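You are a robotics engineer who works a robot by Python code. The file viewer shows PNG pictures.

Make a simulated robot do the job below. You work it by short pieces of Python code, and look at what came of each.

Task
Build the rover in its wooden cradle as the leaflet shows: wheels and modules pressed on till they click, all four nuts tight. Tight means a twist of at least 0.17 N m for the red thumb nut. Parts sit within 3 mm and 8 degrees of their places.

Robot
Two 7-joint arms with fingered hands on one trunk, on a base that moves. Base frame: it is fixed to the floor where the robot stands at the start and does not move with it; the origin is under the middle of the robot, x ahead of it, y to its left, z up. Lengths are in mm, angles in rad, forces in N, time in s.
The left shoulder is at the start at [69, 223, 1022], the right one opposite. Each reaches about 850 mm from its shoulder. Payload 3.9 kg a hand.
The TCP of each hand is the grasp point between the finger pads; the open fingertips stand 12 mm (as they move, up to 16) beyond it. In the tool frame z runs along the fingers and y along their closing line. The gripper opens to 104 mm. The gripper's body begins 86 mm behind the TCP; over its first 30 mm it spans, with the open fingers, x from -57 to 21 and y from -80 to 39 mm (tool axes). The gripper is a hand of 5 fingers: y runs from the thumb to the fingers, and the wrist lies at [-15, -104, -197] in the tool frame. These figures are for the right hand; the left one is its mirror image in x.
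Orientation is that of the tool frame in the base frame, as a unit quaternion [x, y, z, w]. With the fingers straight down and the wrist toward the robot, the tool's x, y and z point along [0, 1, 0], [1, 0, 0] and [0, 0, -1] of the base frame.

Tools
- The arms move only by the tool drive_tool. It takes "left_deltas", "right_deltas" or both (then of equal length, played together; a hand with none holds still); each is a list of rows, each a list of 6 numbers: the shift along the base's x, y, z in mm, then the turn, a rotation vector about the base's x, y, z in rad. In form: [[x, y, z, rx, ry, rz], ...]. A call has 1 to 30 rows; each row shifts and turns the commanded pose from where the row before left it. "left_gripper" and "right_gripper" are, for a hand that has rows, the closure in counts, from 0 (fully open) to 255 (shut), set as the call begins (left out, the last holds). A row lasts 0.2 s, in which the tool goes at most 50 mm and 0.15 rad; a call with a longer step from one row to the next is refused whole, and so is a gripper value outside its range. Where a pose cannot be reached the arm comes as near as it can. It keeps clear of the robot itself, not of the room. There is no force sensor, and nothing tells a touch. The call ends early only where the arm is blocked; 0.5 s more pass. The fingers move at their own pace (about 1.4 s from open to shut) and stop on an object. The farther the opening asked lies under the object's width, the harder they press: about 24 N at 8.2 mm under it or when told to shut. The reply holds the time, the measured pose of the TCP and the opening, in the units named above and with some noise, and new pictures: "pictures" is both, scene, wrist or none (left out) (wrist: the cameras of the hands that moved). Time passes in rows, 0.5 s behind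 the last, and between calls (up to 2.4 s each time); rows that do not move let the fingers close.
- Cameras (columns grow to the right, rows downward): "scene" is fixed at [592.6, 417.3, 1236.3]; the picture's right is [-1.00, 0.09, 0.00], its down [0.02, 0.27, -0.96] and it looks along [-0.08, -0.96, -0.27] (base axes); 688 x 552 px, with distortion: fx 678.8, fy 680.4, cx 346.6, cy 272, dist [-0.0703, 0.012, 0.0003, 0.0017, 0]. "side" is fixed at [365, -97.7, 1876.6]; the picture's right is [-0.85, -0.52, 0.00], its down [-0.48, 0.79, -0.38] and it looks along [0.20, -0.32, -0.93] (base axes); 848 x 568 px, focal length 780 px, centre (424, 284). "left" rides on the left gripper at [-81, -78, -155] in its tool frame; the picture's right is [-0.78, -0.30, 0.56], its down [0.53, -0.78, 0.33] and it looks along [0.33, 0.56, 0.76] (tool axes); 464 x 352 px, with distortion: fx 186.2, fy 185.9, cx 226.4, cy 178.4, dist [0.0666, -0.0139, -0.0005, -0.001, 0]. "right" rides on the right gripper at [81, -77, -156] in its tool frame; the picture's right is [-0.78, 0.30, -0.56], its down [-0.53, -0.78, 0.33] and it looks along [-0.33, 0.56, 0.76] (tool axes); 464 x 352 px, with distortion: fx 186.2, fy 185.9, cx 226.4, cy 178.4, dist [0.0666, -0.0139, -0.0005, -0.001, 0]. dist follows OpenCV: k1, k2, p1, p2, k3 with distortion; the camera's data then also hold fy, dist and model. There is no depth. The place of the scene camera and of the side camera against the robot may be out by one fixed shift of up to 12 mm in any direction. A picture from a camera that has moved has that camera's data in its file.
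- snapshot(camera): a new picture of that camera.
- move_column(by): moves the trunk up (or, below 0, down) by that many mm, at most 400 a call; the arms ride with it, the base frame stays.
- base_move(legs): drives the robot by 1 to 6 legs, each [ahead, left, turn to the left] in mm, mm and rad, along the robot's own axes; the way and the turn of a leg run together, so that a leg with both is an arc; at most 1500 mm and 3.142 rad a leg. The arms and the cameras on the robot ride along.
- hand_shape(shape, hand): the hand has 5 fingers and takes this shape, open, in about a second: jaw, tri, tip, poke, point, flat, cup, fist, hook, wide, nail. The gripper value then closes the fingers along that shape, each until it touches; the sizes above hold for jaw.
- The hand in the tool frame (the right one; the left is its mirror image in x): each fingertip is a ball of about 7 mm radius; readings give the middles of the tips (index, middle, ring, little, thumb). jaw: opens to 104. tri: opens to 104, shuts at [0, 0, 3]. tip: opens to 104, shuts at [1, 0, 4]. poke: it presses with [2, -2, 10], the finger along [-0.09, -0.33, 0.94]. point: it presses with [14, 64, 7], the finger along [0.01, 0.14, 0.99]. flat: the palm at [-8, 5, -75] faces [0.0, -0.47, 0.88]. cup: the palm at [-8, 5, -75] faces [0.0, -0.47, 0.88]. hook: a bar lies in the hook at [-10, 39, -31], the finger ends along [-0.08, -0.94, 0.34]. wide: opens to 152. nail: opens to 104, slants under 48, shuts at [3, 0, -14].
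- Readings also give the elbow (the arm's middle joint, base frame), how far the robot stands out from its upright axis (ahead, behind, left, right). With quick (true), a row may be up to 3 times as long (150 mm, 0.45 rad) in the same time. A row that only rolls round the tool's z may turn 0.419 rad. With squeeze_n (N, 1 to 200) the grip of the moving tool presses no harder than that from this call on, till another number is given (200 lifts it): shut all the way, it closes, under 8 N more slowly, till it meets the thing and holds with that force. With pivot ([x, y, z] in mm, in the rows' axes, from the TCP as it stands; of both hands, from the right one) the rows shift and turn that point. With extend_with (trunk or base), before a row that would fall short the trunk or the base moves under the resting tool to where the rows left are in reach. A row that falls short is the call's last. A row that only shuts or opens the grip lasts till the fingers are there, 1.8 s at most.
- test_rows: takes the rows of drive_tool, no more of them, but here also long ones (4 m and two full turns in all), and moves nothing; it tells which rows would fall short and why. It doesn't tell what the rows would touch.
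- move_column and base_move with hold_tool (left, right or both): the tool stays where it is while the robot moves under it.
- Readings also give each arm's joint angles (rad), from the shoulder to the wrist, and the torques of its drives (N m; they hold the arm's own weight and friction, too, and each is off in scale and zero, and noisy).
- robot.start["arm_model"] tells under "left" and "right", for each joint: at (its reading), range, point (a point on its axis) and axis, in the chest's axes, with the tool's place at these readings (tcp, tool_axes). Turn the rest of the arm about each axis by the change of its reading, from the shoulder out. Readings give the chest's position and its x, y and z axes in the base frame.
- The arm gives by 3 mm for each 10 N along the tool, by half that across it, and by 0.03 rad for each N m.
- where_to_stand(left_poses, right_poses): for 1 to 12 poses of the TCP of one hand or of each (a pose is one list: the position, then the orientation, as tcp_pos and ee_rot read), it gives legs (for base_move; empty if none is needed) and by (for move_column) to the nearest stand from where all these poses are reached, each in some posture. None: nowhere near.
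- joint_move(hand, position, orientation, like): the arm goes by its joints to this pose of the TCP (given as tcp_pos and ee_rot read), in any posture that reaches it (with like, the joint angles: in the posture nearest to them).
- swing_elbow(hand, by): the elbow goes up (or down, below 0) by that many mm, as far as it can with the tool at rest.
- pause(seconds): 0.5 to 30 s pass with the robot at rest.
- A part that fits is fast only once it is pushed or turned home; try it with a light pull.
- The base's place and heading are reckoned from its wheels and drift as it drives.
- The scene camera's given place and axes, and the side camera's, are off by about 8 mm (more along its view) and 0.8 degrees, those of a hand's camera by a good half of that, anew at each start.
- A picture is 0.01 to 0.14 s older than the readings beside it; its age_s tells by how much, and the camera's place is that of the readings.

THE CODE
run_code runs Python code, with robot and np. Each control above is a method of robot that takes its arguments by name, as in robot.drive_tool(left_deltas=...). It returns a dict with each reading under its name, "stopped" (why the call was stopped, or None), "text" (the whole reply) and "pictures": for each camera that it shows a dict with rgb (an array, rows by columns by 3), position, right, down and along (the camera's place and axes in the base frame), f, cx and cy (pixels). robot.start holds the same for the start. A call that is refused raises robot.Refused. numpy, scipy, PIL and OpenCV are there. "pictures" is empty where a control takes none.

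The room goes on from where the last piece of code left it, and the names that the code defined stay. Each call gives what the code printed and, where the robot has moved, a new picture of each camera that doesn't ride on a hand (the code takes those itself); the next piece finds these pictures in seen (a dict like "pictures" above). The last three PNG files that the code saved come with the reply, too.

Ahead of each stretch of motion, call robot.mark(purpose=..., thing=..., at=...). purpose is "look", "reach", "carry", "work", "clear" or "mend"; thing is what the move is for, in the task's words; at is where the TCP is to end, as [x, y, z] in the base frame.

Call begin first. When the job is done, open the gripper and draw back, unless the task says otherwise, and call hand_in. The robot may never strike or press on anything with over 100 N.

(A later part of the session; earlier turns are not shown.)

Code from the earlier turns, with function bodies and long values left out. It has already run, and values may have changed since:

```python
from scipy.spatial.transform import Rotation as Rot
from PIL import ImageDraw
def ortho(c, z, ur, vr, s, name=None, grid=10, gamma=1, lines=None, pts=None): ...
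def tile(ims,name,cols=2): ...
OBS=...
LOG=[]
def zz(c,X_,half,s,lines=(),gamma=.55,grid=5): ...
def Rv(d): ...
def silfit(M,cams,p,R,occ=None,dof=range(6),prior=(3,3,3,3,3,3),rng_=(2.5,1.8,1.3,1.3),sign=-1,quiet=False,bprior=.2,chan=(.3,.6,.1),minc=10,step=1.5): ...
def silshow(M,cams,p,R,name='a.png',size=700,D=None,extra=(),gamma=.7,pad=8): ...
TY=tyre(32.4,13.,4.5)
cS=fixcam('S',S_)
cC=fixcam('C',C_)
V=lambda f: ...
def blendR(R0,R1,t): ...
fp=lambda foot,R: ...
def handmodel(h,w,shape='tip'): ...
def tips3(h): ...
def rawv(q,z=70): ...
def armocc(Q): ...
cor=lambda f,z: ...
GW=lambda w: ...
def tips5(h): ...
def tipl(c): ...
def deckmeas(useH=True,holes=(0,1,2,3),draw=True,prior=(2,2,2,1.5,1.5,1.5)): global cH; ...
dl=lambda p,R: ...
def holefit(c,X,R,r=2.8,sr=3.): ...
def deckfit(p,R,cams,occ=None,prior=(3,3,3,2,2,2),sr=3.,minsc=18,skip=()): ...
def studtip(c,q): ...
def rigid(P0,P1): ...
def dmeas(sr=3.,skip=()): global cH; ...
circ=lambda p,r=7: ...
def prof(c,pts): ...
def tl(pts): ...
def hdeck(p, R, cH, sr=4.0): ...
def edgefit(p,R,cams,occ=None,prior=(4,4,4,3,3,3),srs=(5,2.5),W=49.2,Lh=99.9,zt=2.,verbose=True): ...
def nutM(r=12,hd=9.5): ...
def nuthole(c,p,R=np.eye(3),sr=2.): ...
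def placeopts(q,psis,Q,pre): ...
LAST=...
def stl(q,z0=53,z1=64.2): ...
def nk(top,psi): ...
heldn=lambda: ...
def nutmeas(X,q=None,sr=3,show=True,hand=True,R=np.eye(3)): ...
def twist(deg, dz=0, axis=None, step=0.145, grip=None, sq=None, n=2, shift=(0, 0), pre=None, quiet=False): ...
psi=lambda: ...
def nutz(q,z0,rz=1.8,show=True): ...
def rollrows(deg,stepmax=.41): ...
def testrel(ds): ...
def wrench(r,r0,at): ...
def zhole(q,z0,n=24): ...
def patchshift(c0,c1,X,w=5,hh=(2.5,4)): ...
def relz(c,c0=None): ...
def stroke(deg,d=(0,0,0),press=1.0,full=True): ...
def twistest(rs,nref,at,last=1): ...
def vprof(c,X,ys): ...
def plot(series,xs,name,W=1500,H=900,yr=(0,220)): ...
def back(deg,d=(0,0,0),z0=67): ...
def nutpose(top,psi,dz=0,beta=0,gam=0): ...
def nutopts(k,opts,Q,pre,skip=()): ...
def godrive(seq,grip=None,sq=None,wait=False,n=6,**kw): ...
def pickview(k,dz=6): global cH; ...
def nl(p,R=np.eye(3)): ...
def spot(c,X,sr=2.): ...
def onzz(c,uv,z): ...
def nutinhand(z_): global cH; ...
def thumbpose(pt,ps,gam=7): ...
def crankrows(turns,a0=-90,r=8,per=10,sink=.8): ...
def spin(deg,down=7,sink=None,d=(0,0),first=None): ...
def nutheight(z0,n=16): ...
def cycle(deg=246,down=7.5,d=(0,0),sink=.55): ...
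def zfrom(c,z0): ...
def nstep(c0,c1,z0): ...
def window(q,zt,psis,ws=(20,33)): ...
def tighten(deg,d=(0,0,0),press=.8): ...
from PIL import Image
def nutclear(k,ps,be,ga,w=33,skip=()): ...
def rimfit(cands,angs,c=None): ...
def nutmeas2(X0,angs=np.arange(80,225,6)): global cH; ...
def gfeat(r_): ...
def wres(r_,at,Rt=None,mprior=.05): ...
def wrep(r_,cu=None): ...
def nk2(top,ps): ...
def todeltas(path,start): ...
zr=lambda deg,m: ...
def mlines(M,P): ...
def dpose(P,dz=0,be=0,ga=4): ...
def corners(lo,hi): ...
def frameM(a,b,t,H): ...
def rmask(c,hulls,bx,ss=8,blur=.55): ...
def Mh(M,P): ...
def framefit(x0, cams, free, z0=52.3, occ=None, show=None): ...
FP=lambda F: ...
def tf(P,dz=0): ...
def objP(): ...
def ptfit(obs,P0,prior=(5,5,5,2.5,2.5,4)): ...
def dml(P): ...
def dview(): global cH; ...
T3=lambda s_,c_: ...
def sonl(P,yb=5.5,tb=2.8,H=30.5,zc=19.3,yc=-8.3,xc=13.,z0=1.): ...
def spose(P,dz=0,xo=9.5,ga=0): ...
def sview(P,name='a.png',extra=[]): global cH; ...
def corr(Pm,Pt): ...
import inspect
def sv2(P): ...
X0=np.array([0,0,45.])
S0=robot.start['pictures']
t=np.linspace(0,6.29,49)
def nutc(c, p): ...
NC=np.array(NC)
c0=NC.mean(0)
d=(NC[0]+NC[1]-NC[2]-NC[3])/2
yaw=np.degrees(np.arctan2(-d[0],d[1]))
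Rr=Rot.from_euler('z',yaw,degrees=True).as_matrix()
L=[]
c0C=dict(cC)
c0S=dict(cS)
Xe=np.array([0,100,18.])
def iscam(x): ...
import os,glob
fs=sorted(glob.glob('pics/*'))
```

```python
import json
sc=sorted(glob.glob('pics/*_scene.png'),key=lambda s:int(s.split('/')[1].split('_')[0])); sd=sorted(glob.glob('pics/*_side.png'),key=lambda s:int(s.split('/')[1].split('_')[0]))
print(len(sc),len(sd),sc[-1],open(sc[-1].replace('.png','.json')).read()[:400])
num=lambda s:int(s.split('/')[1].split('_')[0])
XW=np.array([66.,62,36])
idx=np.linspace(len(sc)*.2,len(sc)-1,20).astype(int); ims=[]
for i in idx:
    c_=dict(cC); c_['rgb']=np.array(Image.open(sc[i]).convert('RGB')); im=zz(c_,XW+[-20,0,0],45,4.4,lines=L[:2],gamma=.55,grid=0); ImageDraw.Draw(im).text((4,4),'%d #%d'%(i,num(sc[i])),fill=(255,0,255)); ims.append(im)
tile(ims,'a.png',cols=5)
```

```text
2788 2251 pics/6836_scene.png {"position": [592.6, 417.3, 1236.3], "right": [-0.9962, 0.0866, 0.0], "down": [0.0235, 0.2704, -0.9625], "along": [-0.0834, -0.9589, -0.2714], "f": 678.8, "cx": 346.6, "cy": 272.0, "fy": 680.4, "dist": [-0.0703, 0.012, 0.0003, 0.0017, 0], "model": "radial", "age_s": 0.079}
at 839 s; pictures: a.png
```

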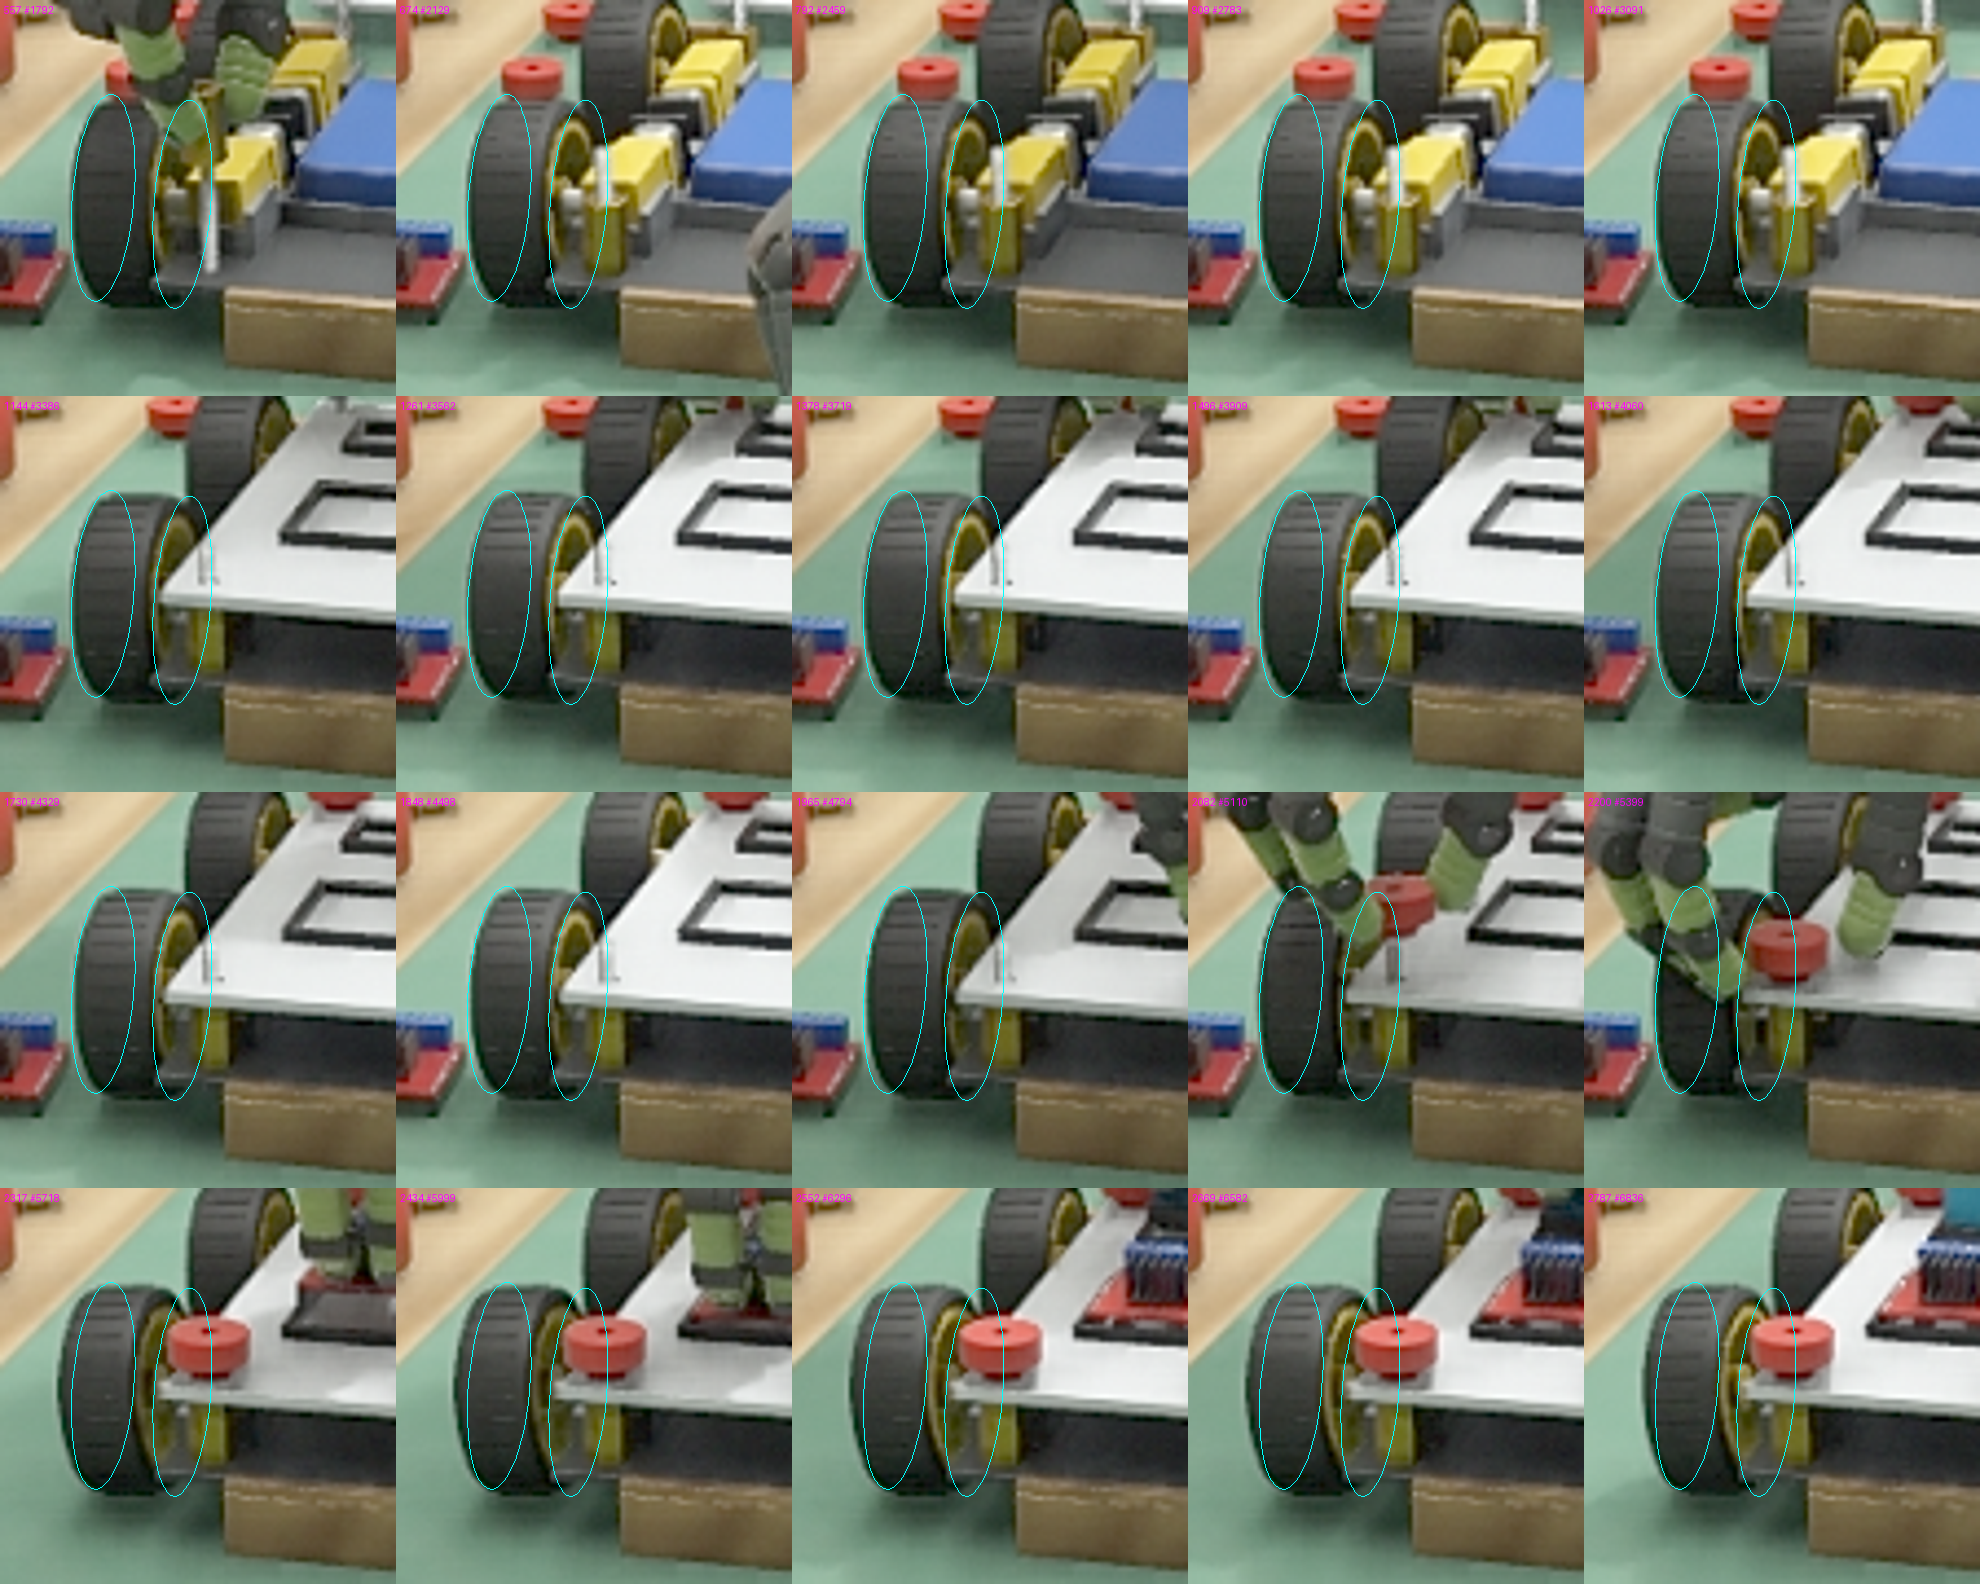

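```python
idx=np.linspace(2090,2320,20).astype(int); ims=[]
for i in idx:
    c_=dict(cC); c_['rgb']=np.array(Image.open(sc[i]).convert('RGB')); im=zz(c_,XW+[-20,0,0],45,4.4,lines=L[:2],gamma=.55,grid=0); ImageDraw.Draw(im).text((4,4),'%d #%d'%(i,num(sc[i])),fill=(255,0,255)); ims.append(im)
tile(ims,'a.png',cols=5)
def avg(files,n0,k=8):
    fs=[f for f in files if num(f)>=n0][:k]; print([num(f) for f in fs]); return np.mean([np.array(Image.open(f).convert('RGB')).astype(float) for f in fs],0).round().astype(np.uint8)
eC=dict(cC); eC['rgb']=avg(sc,3084,4); eS=dict(cS); eS['rgb']=avg(sd,3084,4)
tile([zz(eS,X0,100,4.8,lines=L,gamma=.6,grid=0),zz(cS,X0,100,4.8,lines=L,gamma=.6,grid=0),zz(eC,X0,87,5.5,lines=L,gamma=.5,grid=0),zz(cC,X0,87,5.5,lines=L,gamma=.5,grid=0)],'b.png')
tile([zz(eS,XW,36,13,gamma=.55,grid=0),zz(cS,XW,36,13,gamma=.55,grid=0),zz(eC,XW,36,13,gamma=.5,grid=0),zz(cC,XW,36,13,gamma=.5,grid=0)],'c.png')
```

```text
[3087, 3088, 3089, 3090]
[3084, 3085, 3086, 3099]
at 839 s; pictures: a.png, b.png, c.png
```

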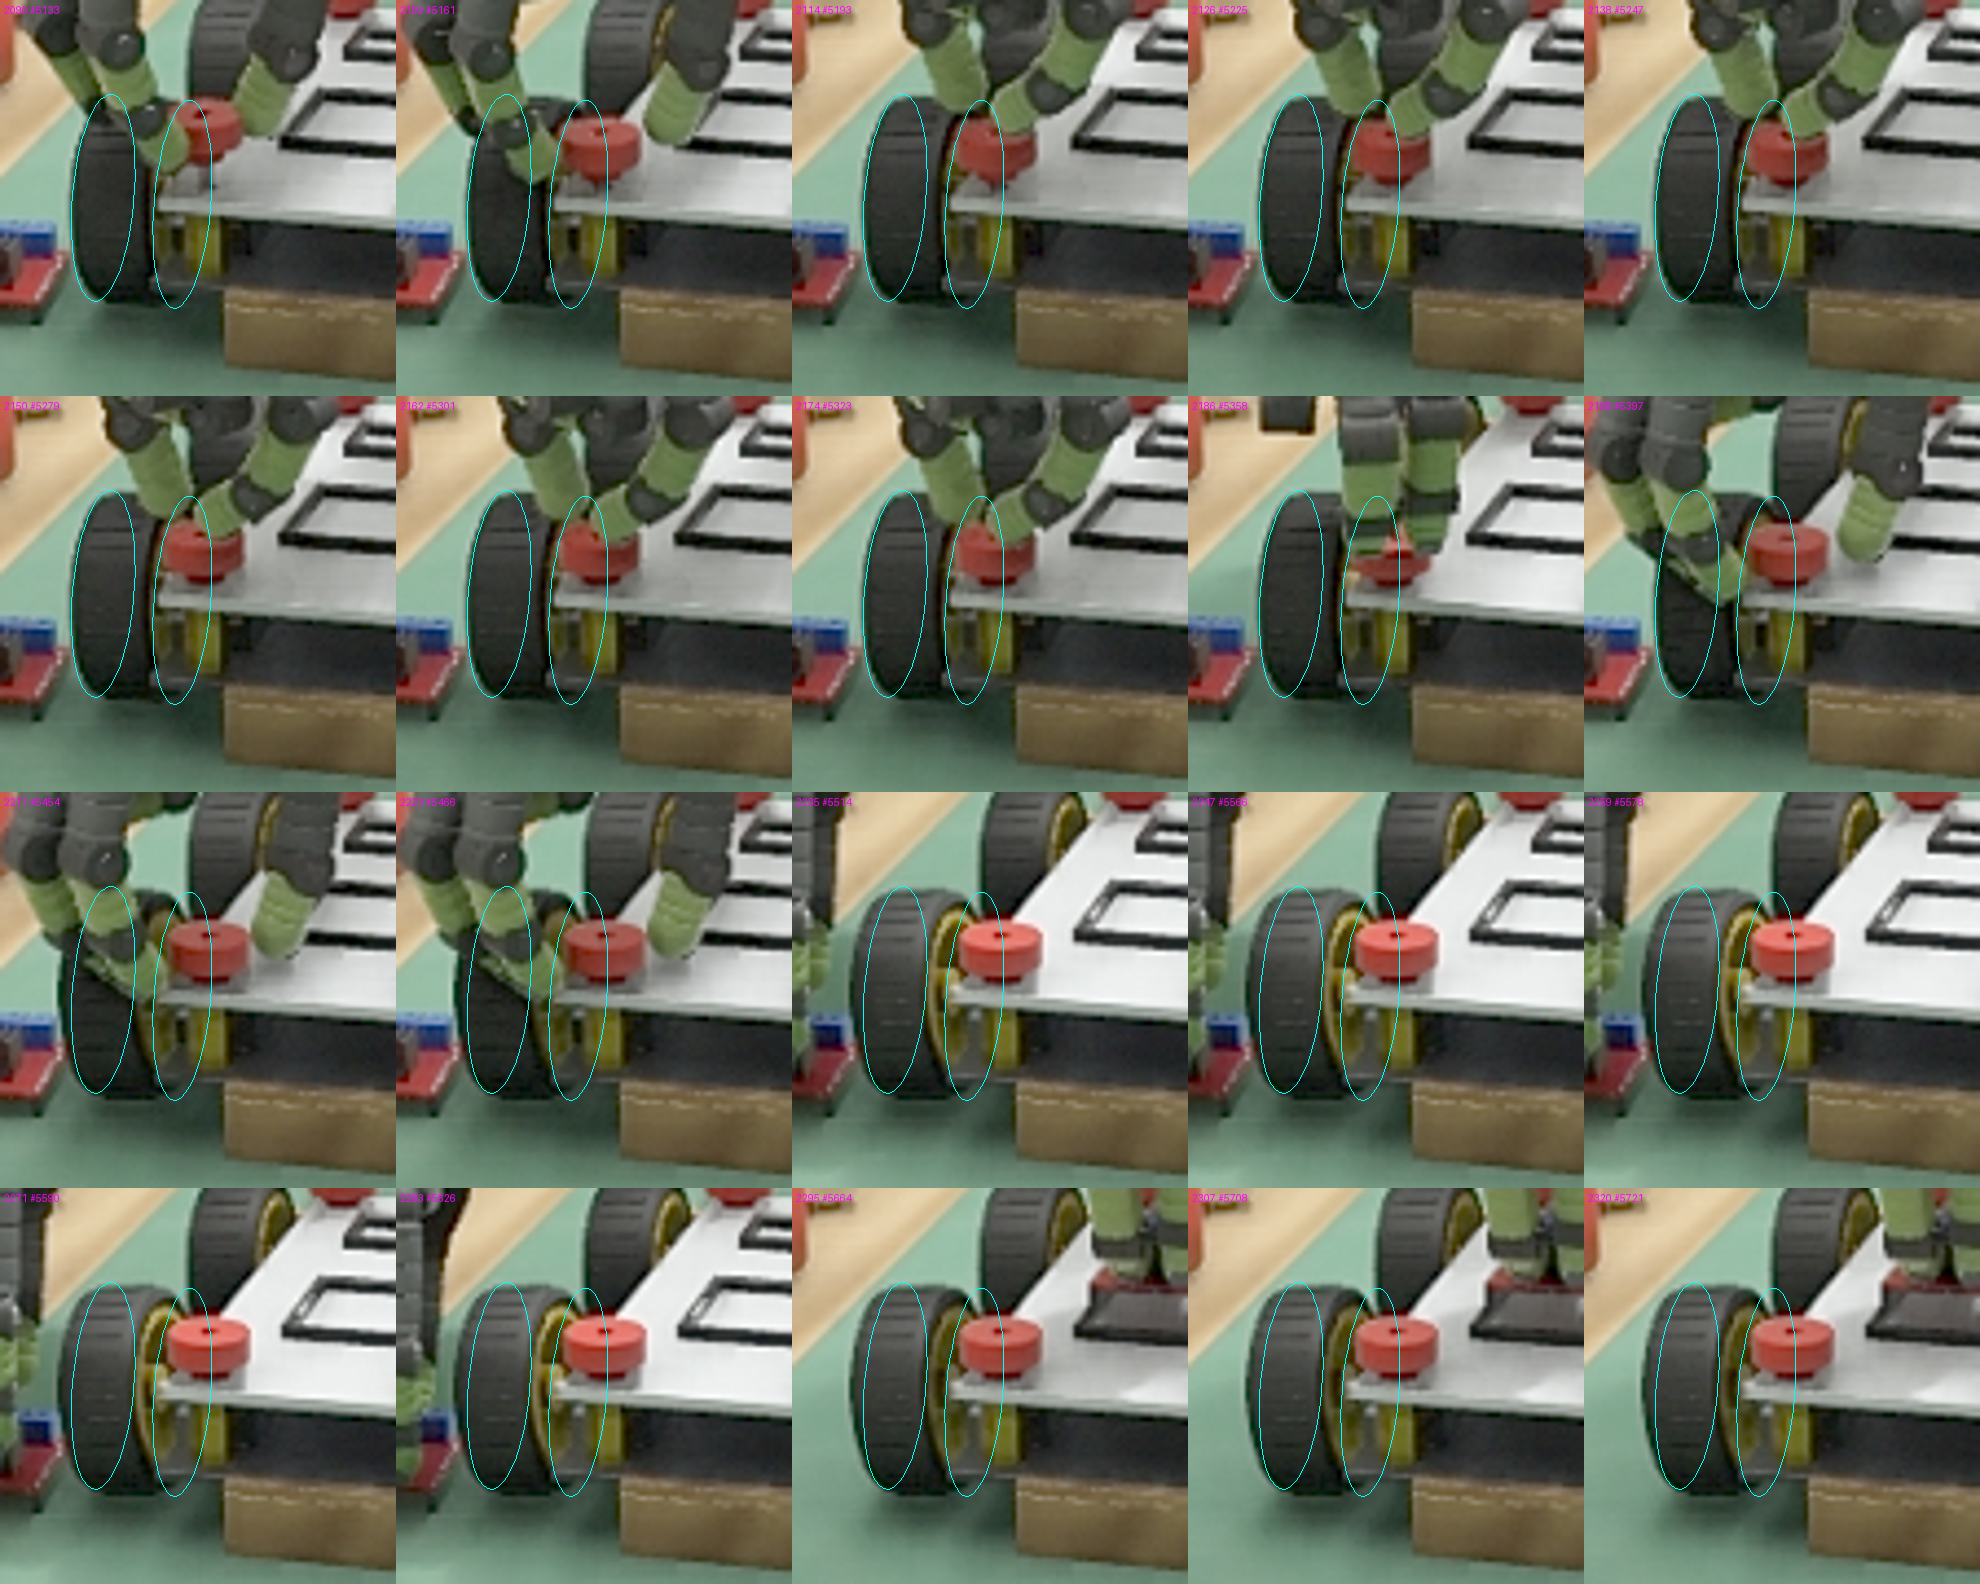

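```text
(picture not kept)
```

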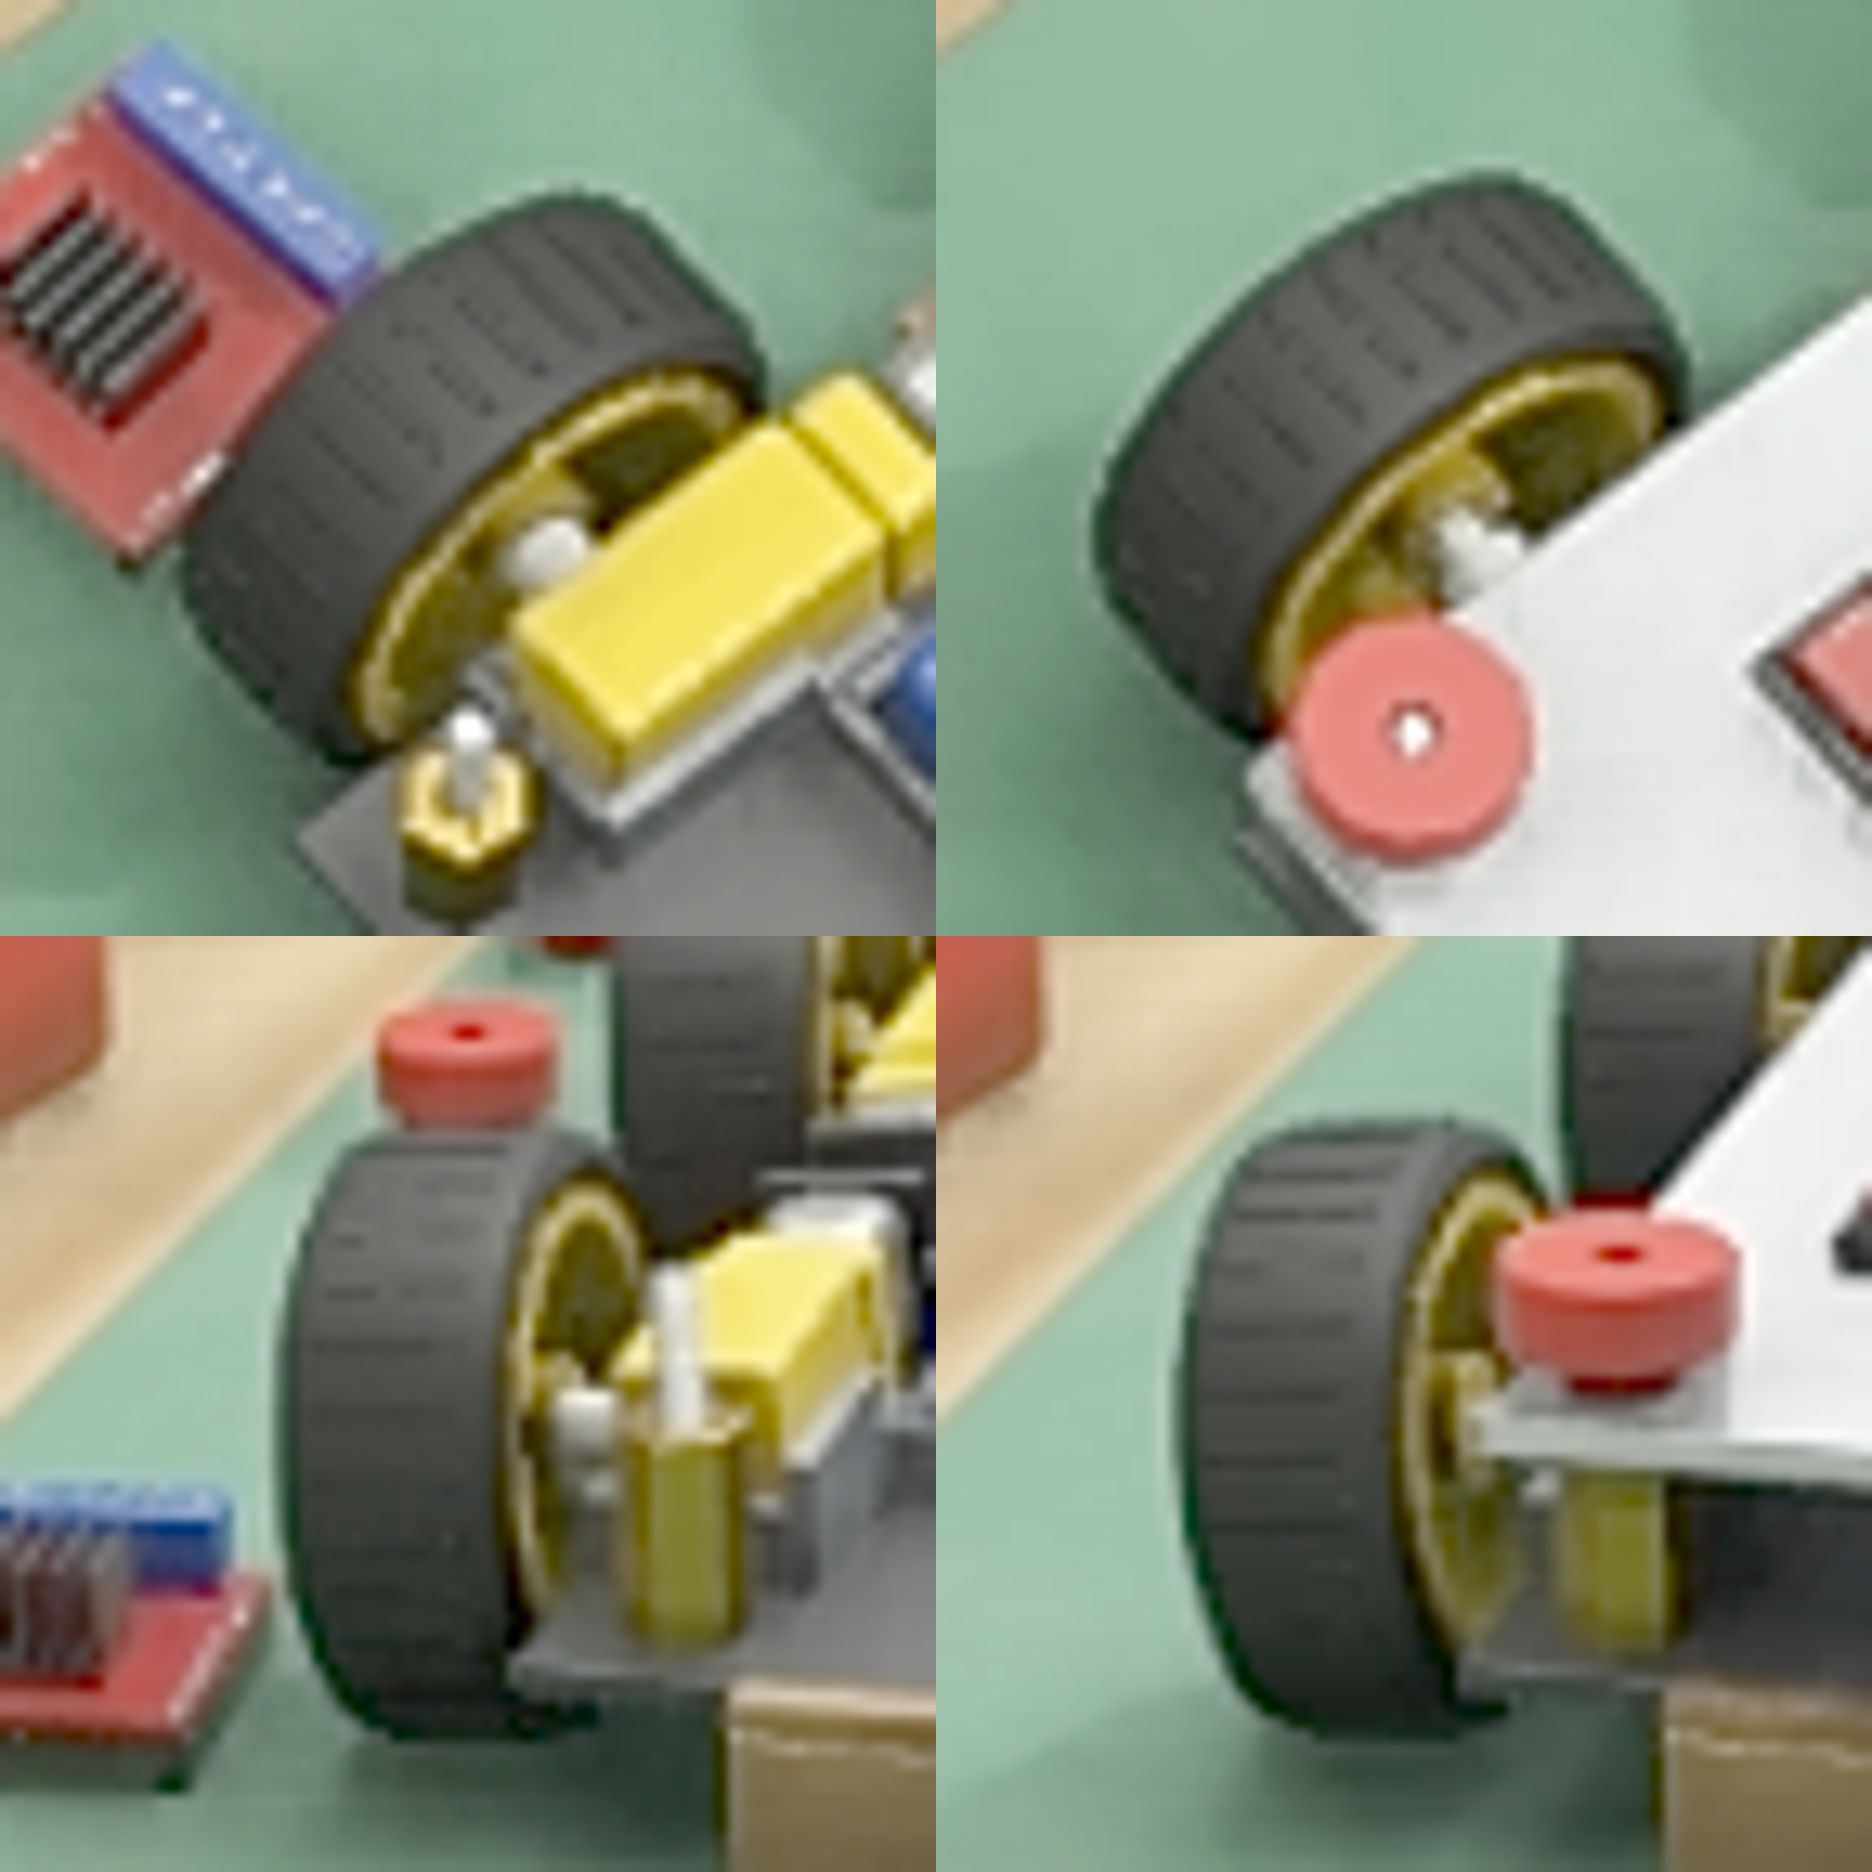

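```python
for i,(hh,cm,cu,r) in enumerate(LOG):
    tm=r.get('time',r.get('t'))
    if i<110 or i>len(LOG)-3:
        try: print(i,hh[0],tm,cm[0].round(1),(cu[0]-cm[0]).round(1),'z',cm[1][:,2].round(2),'y',cm[1][:,1].round(2),[ (k,v) for k,v in r.items() if 'open' in k and hh in k])
        except Exception as e: print(i,e)
```

```text
5] z [ 0.68  0.04 -0.73] y [-0.06  1.    0.  ] []
25 r None [ -79.8 -158.5   16.8] [-1.5 -1.4 -0.1] z [-0.37  0.63 -0.68] y [0.86 0.5  0.  ] []
26 r None [ -85.7 -157.2   57.1] [ 1.6 -0.2 -0.6] z [ 0.  0. -1.] y [-0.51  0.86  0.  ] []
27 r None [ -83.7 -158.4   21.5] [ 1.   1.2 -0.6] z [-0. -0. -1.] y [-0.5   0.87 -0.  ] []
28 r None [-37.9  38.   62.6] [-2.3 -0.7 -0.3] z [ 0.  0. -1.] y [ 1. -0.  0.] []
29 r None [-38.   38.   55.1] [-0.5 -0.  -1. ] z [ 0.01  0.01 -1.  ] y [ 1.   -0.01  0.01] []
30 r None [-37.3  38.3  45.3] [0.2 1.4 2.8] z [ 0.01  0.03 -1.  ] y [1.   0.02 0.01] []
31 r None [-37.9  37.8  44.3] [0.3 1.6 3.9] z [ 0.01 -0.08 -1.  ] y [1.   0.   0.01] []
32 r None [-37.9  36.6  42.1] [1.1 0.1 4.2] z [ 0.01 -0.08 -1.  ] y [1.   0.   0.01] []
33 r None [ 130.3 -297.5   44. ] [-0.4 -0.2  0.1] z [ 0.69  0.11 -0.72] y [-0.15  0.99 -0.  ] []
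34 r None [ 130.6 -296.9   14. ] [-0.1  0.9 -1.1] z [ 0.68  0.12 -0.72] y [-0.17  0.99  0.  ] []
35 r None [ -82.2 -162.5   14.9] [ 1.7  0.2 -0.7] z [-0.62  0.36 -0.69] y [0.5  0.87 0.  ] []
36 r None [ -82.8 -161.3   57.1] [-0.4 -0.1  0. ] z [ 0.  0. -1.] y [ 0.87 -0.49  0.  ] []
37 r None [ -83.9 -162.3   21.8] [-0.2 -1.8  1.1] z [-0. -0. -1.] y [ 0.86 -0.5   0.  ] []
38 r None [ 39.8 -43.8  64.1] [0.9 2.  0.1] z [ 0. -0. -1.] y [1.   0.01 0.  ] []
39 r None [ 39.6 -41.8  58.3] [0.5 0.4 0.5] z [-0.01 -0.   -1.  ] y [ 1.   -0.01 -0.01] []
40 r None [ 38.8 -41.8  47.5] [-1.3  0.7  2.7] z [-0.01 -0.   -1.  ] y [ 1.   -0.02 -0.01] []
41 r None [ 39.  -39.5  44.3] [0.3 1.6 3.5] z [-0.01 -0.   -1.  ] y [ 1.   -0.02 -0.01] []
42 r None [ 38.2 -39.4  43.3] [ 1.7 -0.6  3.1] z [-0.01  0.04 -1.  ] y [ 1.   -0.08 -0.01] []
43 r None [ 38.8 -39.4  48.8] [ 0.  -2.2 -2.9] z [-0.01  0.04 -1.  ] y [ 1.   -0.08 -0.01] []
44 r None [ 38.6 -38.5  42.3] [ 0.3 -1.1  2.5] z [-0.01  0.11 -0.99] y [ 1.   -0.08 -0.02] []
45 r None [ 38.6 -38.5  45.8] [ 0.1 -0.4 -1.7] z [-0.01  0.11 -0.99] y [ 1.   -0.08 -0.02] []
46 r None [  51.2 -152.1   51.9] [-0.7 -1.3  0.4] z [-0.38  0.32 -0.87] y [0.64 0.77 0.  ] []
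47 r None [  51.2 -151.4   16. ] [ 1.5  0.9 -1.3] z [-0.38  0.32 -0.87] y [ 0.64  0.77 -0.  ] []
48 r None [-88.5 -63.   58.9] [-1.4  0.6  1.6] z [ 0.91  0.04 -0.4 ] y [-0.01  1.    0.09] []
49 r None [-82.1 -62.8  37. ] [ 0.1 -0.5 -1.2] z [ 0.92  0.04 -0.4 ] y [-0.    1.    0.09] []
50 r None [-75.8 -62.6  36.9] [-0.6  1.1  0.9] z [ 0.9   0.04 -0.43] y [-0.01  1.    0.09] []
51 r None [-67.5 -61.8  37. ] [-4.2  1.9  1.2] z [ 0.86  0.04 -0.51] y [0.01 1.   0.09] []
52 r None [-73.3 -63.4  36.8] [ 1.9 -1.6  0.7] z [ 0.86  0.04 -0.51] y [0.01 1.   0.09] []
53 r None [-59.8 -63.7  37.3] [-3.4 -0.1  1.1] z [ 0.86  0.04 -0.51] y [0.01 1.   0.09] []
54 r None [-71.3 -62.7  36.7] [ 5.3 -0.2 -0.2] z [ 0.86  0.04 -0.51] y [0.01 1.   0.09] []
55 r None [-14.4 171.   52. ] [-0.3  0.1 -2.5] z [-0.45  0.21 -0.87] y [0.42 0.91 0.  ] []
56 r None [-14.5 170.9  16. ] [-0.9 -0.2  1.8] z [-0.45  0.21 -0.87] y [ 0.42  0.91 -0.  ] []
57 r None [-88.   59.6  40.1] [ 1.  -0.5  0.1] z [ 0.87  0.   -0.5 ] y [0. 1. 0.] []
58 r None [-75.2  61.3  38.7] [0.8 0.7 0.8] z [ 0.86  0.01 -0.5 ] y [-0.02  1.   -0.01] []
59 r None [-58.7  60.7  38.5] [-6.8  0.5  0.1] z [ 0.86  0.01 -0.5 ] y [-0.02  1.   -0.01] []
60 r None [-71.7  61.7  38.1] [ 1.2 -1.4  0.7] z [ 0.86  0.01 -0.5 ] y [-0.02  1.   -0.01] []
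61 r None [-59.7 270.1 104.8] [ 1.1 -0.9  1.7] z [ 0.65  0.55 -0.53] y [-0.64  0.77 -0.  ] []
62 r None [-59.6 269.5  14.8] [ 0.  -0.9 -1.4] z [ 0.64  0.56 -0.53] y [-0.66  0.75  0.  ] []
63 r None [ 84.3 -63.4  41. ] [ 0.2  2.1 -0.7] z [-0.53  0.07 -0.84] y [-0.    1.    0.09] []
64 r None [ 72.9 -62.   39.5] [ 0.1 -1.8  0.9] z [-0.53  0.07 -0.85] y [-0.01  1.    0.09] []
65 r None [ 58.4 -61.2  39.5] [ 6.8 -3.3  1.7] z [-0.53  0.07 -0.85] y [-0.01  1.    0.09] []
66 r None [ 72.4 -62.1  39.5] [-4.3 -1.7  0.4] z [-0.53  0.07 -0.85] y [-0.01  1.    0.09] []
67 r None [ 27.6 300.6  48.7] [ 0.5 -0.4 -1.4] z [ 0.87  0.06 -0.48] y [-0.07  1.    0.  ] []
68 r None [ 27.3 300.7  14.7] [-1.4 -0.6 -0.1] z [ 0.87  0.06 -0.48] y [-0.07  1.    0.  ] []
69 r None [85.  62.4 53. ] [ 1.3 -1.4 -0.1] z [-0.48  0.18 -0.86] y [-0.    0.98  0.21] []
70 r None [78.4 63.2 41. ] [ 0.6 -0.9 -0.4] z [-0.48  0.18 -0.86] y [0.01 0.98 0.2 ] []
71 r None [71.7 64.  41.1] [ 1.4 -0.6 -0.8] z [-0.48  0.18 -0.86] y [0.01 0.98 0.2 ] []
72 r None [50.2 65.5 41.3] [ 8.1 -1.9  1.2] z [-0.48  0.18 -0.86] y [0.01 0.98 0.2 ] []
73 r None [69.7 63.9 41.3] [-2.4 -0.3 -0.5] z [-0.48  0.18 -0.86] y [0.01 0.98 0.2 ] []
74 r None [102.7 186.   33.4] [ 0.1 -0.7 -1.2] z [ 0.17  0.03 -0.98] y [-0.17  0.98  0.  ] []
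75 r None [102.7 187.5  16.4] [1.6 1.2 0.1] z [ 0.17  0.03 -0.98] y [-0.17  0.98  0.  ] []
76 r None [ 0.3  2.3 54.7] [ 0.7  0.3 -0.6] z [ 0.17 -0.   -0.98] y [-0.  1. -0.] []
77 r None [-0.   1.4 43.7] [-0.2 -0.1  0.5] z [ 0.17 -0.   -0.98] y [-0.  1. -0.] []
78 r None [ 1.3  1.4 42.4] [-0.6 -1.4 -0.2] z [ 0.17 -0.   -0.98] y [-0.  1. -0.] []
79 r None [ 4.7  6.  92.2] [-0.3 -0.8  0.6] z [ 0.17  0.   -0.99] y [-0.  1.  0.] []
80 r None [ 84.1 119.5  38.8] [ 0.5  0.2 -0.9] z [-0.1  -0.02 -0.99] y [-0.15  0.99 -0.  ] []
81 r None [ 83.9 119.6  22.6] [0.2 0.4 0.6] z [-0.1  -0.02 -0.99] y [-0.15  0.99 -0.  ] []
82 r None [36.5 88.7 91.5] [ 1.3  0.4 -0.1] z [-0.09  0.04 -0.99] y [ 0.47  0.88 -0.  ] []
83 r None [34.4 89.1 86.2] [-0.5 -1.5  0.6] z [-0.09  0.08 -0.99] y [0.47 0.88 0.03] []
84 r None [35.2 90.  81.2] [ 0.6 -1.7 -0.1] z [-0.09  0.08 -0.99] y [0.47 0.88 0.03] []
85 r None [34.8 90.1 58.9] [-1.5 -0.8 -0.1] z [-0.09  0.08 -0.99] y [0.47 0.88 0.03] []
86 r None [135.3 116.9  38.8] [-1.3 -1.2 -0. ] z [ 0.  0. -1.] y [0.6 0.8 0. ] []
87 r None [136.3 118.   22.8] [ 0.6 -1.3  0.9] z [ 0.  0. -1.] y [0.6 0.8 0. ] []
88 r None [ 37.9 -87.3  90.2] [-0.8 -1.3 -0.7] z [-0.  0. -1.] y [0.26 0.97 0.  ] []
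89 r None [ 38.2 -86.4  87.2] [-1.2  0.  -0.2] z [-0.    0.05 -1.  ] y [0.26 0.96 0.05] []
90 r None [ 38.8 -86.1  80.9] [ 0.4 -0.4  0.8] z [-0.    0.05 -1.  ] y [0.26 0.96 0.05] []
91 r None [ 38.5 -86.3  57.6] [-0.5 -1.9  0.2] z [-0.    0.05 -1.  ] y [0.26 0.96 0.05] []
92 r None [-94.5 210.9  38.8] [2.1 0.7 1.6] z [ 0.  0. -1.] y [0.78 0.62 0.  ] []
93 r None [-95.4 210.5  21.3] [ 0.2 -0.6  1. ] z [ 0.  0. -1.] y [0.78 0.62 0.  ] []
94 r None [-103.5  220.5   23.8] [-0.  -0.4  0.2] z [-0.34  0.37 -0.87] y [0.73 0.68 0.  ] []
95 r None [-103.6  220.6   10.8] [ 1.1 -1.5  4.4] z [-0.31  0.39 -0.87] y [0.73 0.68 0.04] []
96 r None [-103.6  220.6   14. ] [ 0.2 -0.4  0.1] z [-0.31  0.39 -0.87] y [0.73 0.68 0.04] []
97 r None [-104.1  220.1   10.4] [ 0.9 -0.8  3.5] z [-0.31  0.39 -0.87] y [0.73 0.68 0.04] []
98 r None [-103.2  220.4   29.9] [-0.7 -1.8  0. ] z [-0.31  0.39 -0.86] y [0.73 0.68 0.04] []
99 r None [-109.3  225.7   -4.5] [ 0.6 -0.4  1.7] z [-0.33  0.38 -0.87] y [0.76 0.65 0.  ] []
100 r None [-109.3  225.7   -5.2] [ 0.8 -0.1  1.2] z [-0.33  0.38 -0.87] y [0.76 0.65 0.  ] []
101 r None [-98.3 234.7   8.8] [-0.9  0.4 -1.1] z [-0.33  0.38 -0.87] y [0.76 0.65 0.  ] []
102 r None [-29.9  94.3  82. ] [ 0.9  0.  -0.5] z [ 0.82  0.48 -0.31] y [-0.5   0.87  0.02] []
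103 r None [-29.8  95.5  79.8] [-0.5 -0.1 -0.7] z [ 0.83  0.49 -0.27] y [-0.5   0.87  0.03] []
104 r None [-29.6  96.1  74.5] [-0.8 -1.   0.1] z [ 0.83  0.49 -0.27] y [-0.5   0.87  0.03] []
105 r None [-29.8  96.1  67. ] [-0.3 -1.9  1.4] z [ 0.83  0.49 -0.27] y [-0.5   0.87  0.03] []
106 r None [-110.2   88.5   79.3] [-0.3 -1.1 -1.3] z [ 0.05  0.   -1.  ] y [-0.09  1.    0.  ] []
107 r None [-110.8   88.4   38.3] [-0.2 -2.1 -0.2] z [ 0.05  0.   -1.  ] y [-0.09  1.    0.  ] []
108 r None [-110.4   89.2   22.3] [-0.  -2.1  0.2] z [ 0.05  0.   -1.  ] y [-0.09  1.    0.  ] []
109 r None [-38.7 -87.9  88.4] [1.3 1.1 0.6] z [ 0.04 -0.03 -1.  ] y [0.64 0.77 0.  ] []
296 r None [ 10.2 -49.1  78.4] [ 0.1 -0.5 -0.7] z [-0.08  0.04 -1.  ] y [-0.    1.    0.05] []
297 r None [ -70. -250.  200.] [-0.8  0.3 -0. ] z [ 0.  0. -1.] y [0.42 0.91 0.  ] []
at 839 s; pictures: none, as the robot has not moved
```

```python
for i in list(range(48,74)):
    hh,cm,cu,r=LOG[i]; 
    try:
        x,sd_,c2=wres(r,cu[0]); F=x[:3].round(1)
    except Exception as e: F=str(e)
    print(i,r['time_s'],r['right_shape'],r['right_width'],np.round(r['robot x, y, heading'],2),np.round(r['chest position']),np.round(r['right_joint angles'],2),F,np.round(r['right_fingertips'],0).tolist() if i in(70,72) else '')
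r=LAST; print(r['right_shape'],np.round(r['robot x, y, heading'],2),np.round(r['chest position']),r['trunk travel left (down, up)'])
```

```text
48 207.1 tip 54.4 [  65.   -359.4    -0.33] [  33. -349. 1254.] [ 0.04  0.8  -0.94  2.26 -0.44 -0.49 -0.28] [-0.7 -0.8  0.2] 
49 208.3 tip 54.4 [  65.   -359.4    -0.33] [  33. -349. 1254.] [ 0.01  0.76 -0.91  2.17 -0.48 -0.41 -0.26] [-0.3 -0.1 -0.1] 
50 209.6 tip 54.4 [  65.   -359.4    -0.33] [  33. -349. 1254.] [ 0.09  0.79 -0.96  2.18 -0.39 -0.44 -0.26] [0.4 0.4 0.6] 
51 211.0 tip 54.5 [  64.8  -359.3    -0.33] [  30. -349. 1255.] [ 0.2   0.81 -1.02  2.19 -0.23 -0.51 -0.28] [14.7  3.5 -5.4] 
52 212.5 tip 55.4 [  65.1  -359.4    -0.33] [  33. -349. 1254.] [ 0.18  0.82 -1.01  2.19 -0.25 -0.5  -0.28] [-1.1 -1.1  0.3] 
53 213.8 tip 53.9 [  64.8  -359.3    -0.33] [  32. -350. 1254.] [ 0.22  0.81 -1.02  2.17 -0.21 -0.49 -0.28] [ 9.9  1.7 -4.2] 
54 215.3 tip 54.4 [  65.2  -359.4    -0.33] [  34. -350. 1255.] [ 0.19  0.81 -1.01  2.18 -0.24 -0.5  -0.28] [-5.6 -3.3  0.7] 
55 220.1 tip 78.1 [  65.   -359.4    -0.33] [  35. -349. 1254.] [ 0.9  -0.02 -0.99  1.07  1.35 -1.16 -0.21] [-0.1 -0.3  0.1] 
56 221.4 tip 78.1 [  65.   -359.4    -0.33] [  35. -349. 1254.] [ 0.89 -0.02 -1.05  1.    1.41 -1.08 -0.28] [ 0.4  0.2 -0.2] 
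57 227.5 tip 54.9 [  65.   -359.4    -0.33] [  34. -350. 1254.] [ 0.77  0.47 -1.7   2.1  -0.39 -1.03  0.1 ] [ 1.   1.4 -0.9] 
58 229.0 tip 55.1 [  65.   -359.4    -0.33] [  34. -350. 1254.] [ 0.78  0.47 -1.68  2.07 -0.38 -0.98  0.11] [-0.6 -0.1  0.6] 
59 230.6 tip 55.2 [  64.8  -359.3    -0.33] [  30. -348. 1255.] [ 0.81  0.47 -1.69  2.05 -0.35 -0.95  0.12] [14.1  2.3 -4.4] 
60 231.8 tip 55.5 [  65.2  -359.4    -0.33] [  34. -350. 1255.] [ 0.79  0.47 -1.69  2.06 -0.38 -0.97  0.12] [-1.8 -0.6  0.5] 
61 235.3 tip 79.5 [  65.   -359.4    -0.33] [  35. -348. 1254.] [ 1.34  0.02 -1.87  1.59  0.39 -0.26 -0.2 ] [-0.1 -0.9  0.6] 
62 239.7 tip 79.5 [  65.   -359.4    -0.33] [  58. -358. 1124.] [ 1.53  0.03 -1.86  1.73  0.44 -0.33 -0.13] [ 0.   0.8 -0.8] 
63 246.0 tip 55.8 [  65.   -359.4    -0.33] [  57. -358. 1121.] [ 1.5   0.26 -1.44  0.65  2.3  -1.66 -0.99] [-0.2  0.1  0.1] 
64 247.4 tip 56.0 [  65.   -359.4    -0.33] [  57. -358. 1123.] [ 1.5   0.32 -1.47  0.77  2.32 -1.61 -0.96] [-0.2 -0.2  0.1] 
65 248.5 tip 55.5 [  65.1  -359.4    -0.33] [  60. -360. 1123.] [ 1.49  0.37 -1.46  0.88  2.32 -1.57 -0.92] [-7.8  2.  -1.7] 
66 250.4 tip 55.4 [  64.7  -359.2    -0.33] [  56. -358. 1123.] [ 1.49  0.32 -1.45  0.78  2.31 -1.62 -0.95] [ 7.  -1.1  1.7] 
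67 254.6 tip 80.6 [  65.   -359.4    -0.33] [  57. -356. 1123.] [ 1.41 -0.24 -1.68  1.46  0.2  -0.97  0.13] [-0.8 -0.4  0.3] 
68 255.9 tip 80.6 [  65.   -359.4    -0.33] [  56. -356. 1124.] [ 1.23 -0.23 -1.61  1.42  0.08 -0.95  0.02] [-0.2  0.3 -0. ] 
69 261.8 tip 55.5 [  65.   -359.4    -0.33] [  58. -358. 1124.] [ 1.43 -0.01 -1.07  0.51  2.   -1.61 -0.95] [-0.3  0.2 -0.1] 
70 262.9 tip 55.5 [  65.   -359.4    -0.33] [  58. -358. 1124.] [ 1.38  0.03 -1.07  0.6   1.99 -1.57 -0.92] [-0.2  0.1  0.1] [[-0.0, 33.0, 3.0], [-9.0, -3.0, -58.0], [-25.0, -5.0, -66.0], [-36.0, -5.0, -72.0], [0.0, -39.0, 3.0]]
71 264.0 tip 55.5 [  65.   -359.4    -0.33] [  58. -358. 1124.] [ 1.36  0.05 -1.07  0.68  1.99 -1.55 -0.88] [-0.  -0.   0.3] 
72 265.7 tip 54.8 [  65.2  -359.4    -0.33] [  62. -359. 1122.] [ 1.34  0.14 -1.11  0.88  2.01 -1.48 -0.78] [-16.    0.3  -0.8] [[-2.0, 34.0, 3.0], [-9.0, -3.0, -58.0], [-25.0, -5.0, -66.0], [-36.0, -5.0, -72.0], [-5.0, -38.0, 3.0]]
73 267.2 tip 55.2 [  64.8  -359.3    -0.33] [  57. -356. 1122.] [ 1.36  0.08 -1.1   0.73  2.02 -1.53 -0.86] [5.1 0.4 0.3] 
tri [  65.   -359.4    -0.33] [  56. -359. 1124.] [-239.0, 153.0]
at 839 s; pictures: none, as the robot has not moved
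```

```python
def occdeck():
    P_=[(u-1.4,v,50.6,3.2) for u in np.arange(-46,46.1,4) for v in np.arange(-98,98.1,4) if abs(u)>30]
    P_+=[(q[0],q[1],60,11.5) for q in NC]
    return np.array(P_)
def occch(): return np.array([(u-.7,v,23.5,3.2) for u in (-49,-45,-41,41,45,49) for v in np.arange(-98,98.1,4)])
oc_now=np.vstack([occdeck(),occch()]); oc_old=np.vstack([occch(),[(su*39,sv*v,38,10) for su in(1,-1) for sv in (1,-1) for v in range(15,75,6)]])
WF={}
for nm,(su,sv) in dict(fl=(1,1),fr=(1,-1),nl=(-1,1),nr=(-1,-1)).items():
    R_=Rv(90*su); p_=np.array([su*66.7-.5,sv*62,35.5])
    for tg,cs_,oc_ in (('old',[eS,eC],oc_old),('now',[cS,cC],oc_now)):
        p0_=p_+([3,0,0] if (nm,tg)==('fl','now') else 0)
        a_=silfit(TY,cs_,p0_,R_,oc_,sign=0,prior=(5,5,5,8,8,8),quiet=True,rng_=(2.2,1.8,1.3,1.3,1.3)); WF[nm,tg]=a_
        ax=a_[1][:,2]*su; print(nm,tg,a_[0].round(2),'yaw %.1f droop %.1f'%(np.degrees(np.arctan2(ax[1],ax[0])),np.degrees(-ax[2]*su)),[len(d[0]) for d in silfit.D])
        if (nm,tg)==('fl','now'): silshow(TY,cs_,*a_,name='a.png',D=silfit.D,pad=10)
ims=[]
for (su,sv) in ((1,-1),(-1,1),(-1,-1)):
    Xw=np.array([su*66.,sv*62,36]); ims+=[zz(eS,Xw,34,7,gamma=.55,grid=0),zz(cS,Xw,34,7,gamma=.55,grid=0),zz(eC,Xw,34,7,gamma=.5,grid=0),zz(cC,Xw,34,7,gamma=.5,grid=0)]
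tile(ims,'b.png',cols=4)
```

```text
fl old [66.47 62.15 34.25] yaw 0.6 droop 4.8 [62, 60]
fl now [69.11 62.5  34.93] yaw -1.3 droop 6.0 [62, 61]
fr old [ 66.78 -60.92  34.25] yaw 0.8 droop 6.1 [63, 45]
fr now [ 65.96 -62.04  34.92] yaw 0.4 droop 2.8 [55, 37]
nl old [-67.52  61.39  34.52] yaw 0.5 droop 4.7 [81, 63]
nl now [-66.37  61.81  35.05] yaw -3.6 droop 0.9 [73, 52]
nr old [-67.13 -61.84  35.42] yaw 0.0 droop 6.1 [70, 54]
nr now [-66.22 -62.4   35.68] yaw -3.6 droop 1.7 [73, 54]
at 839 s; pictures: a.png, b.png
```

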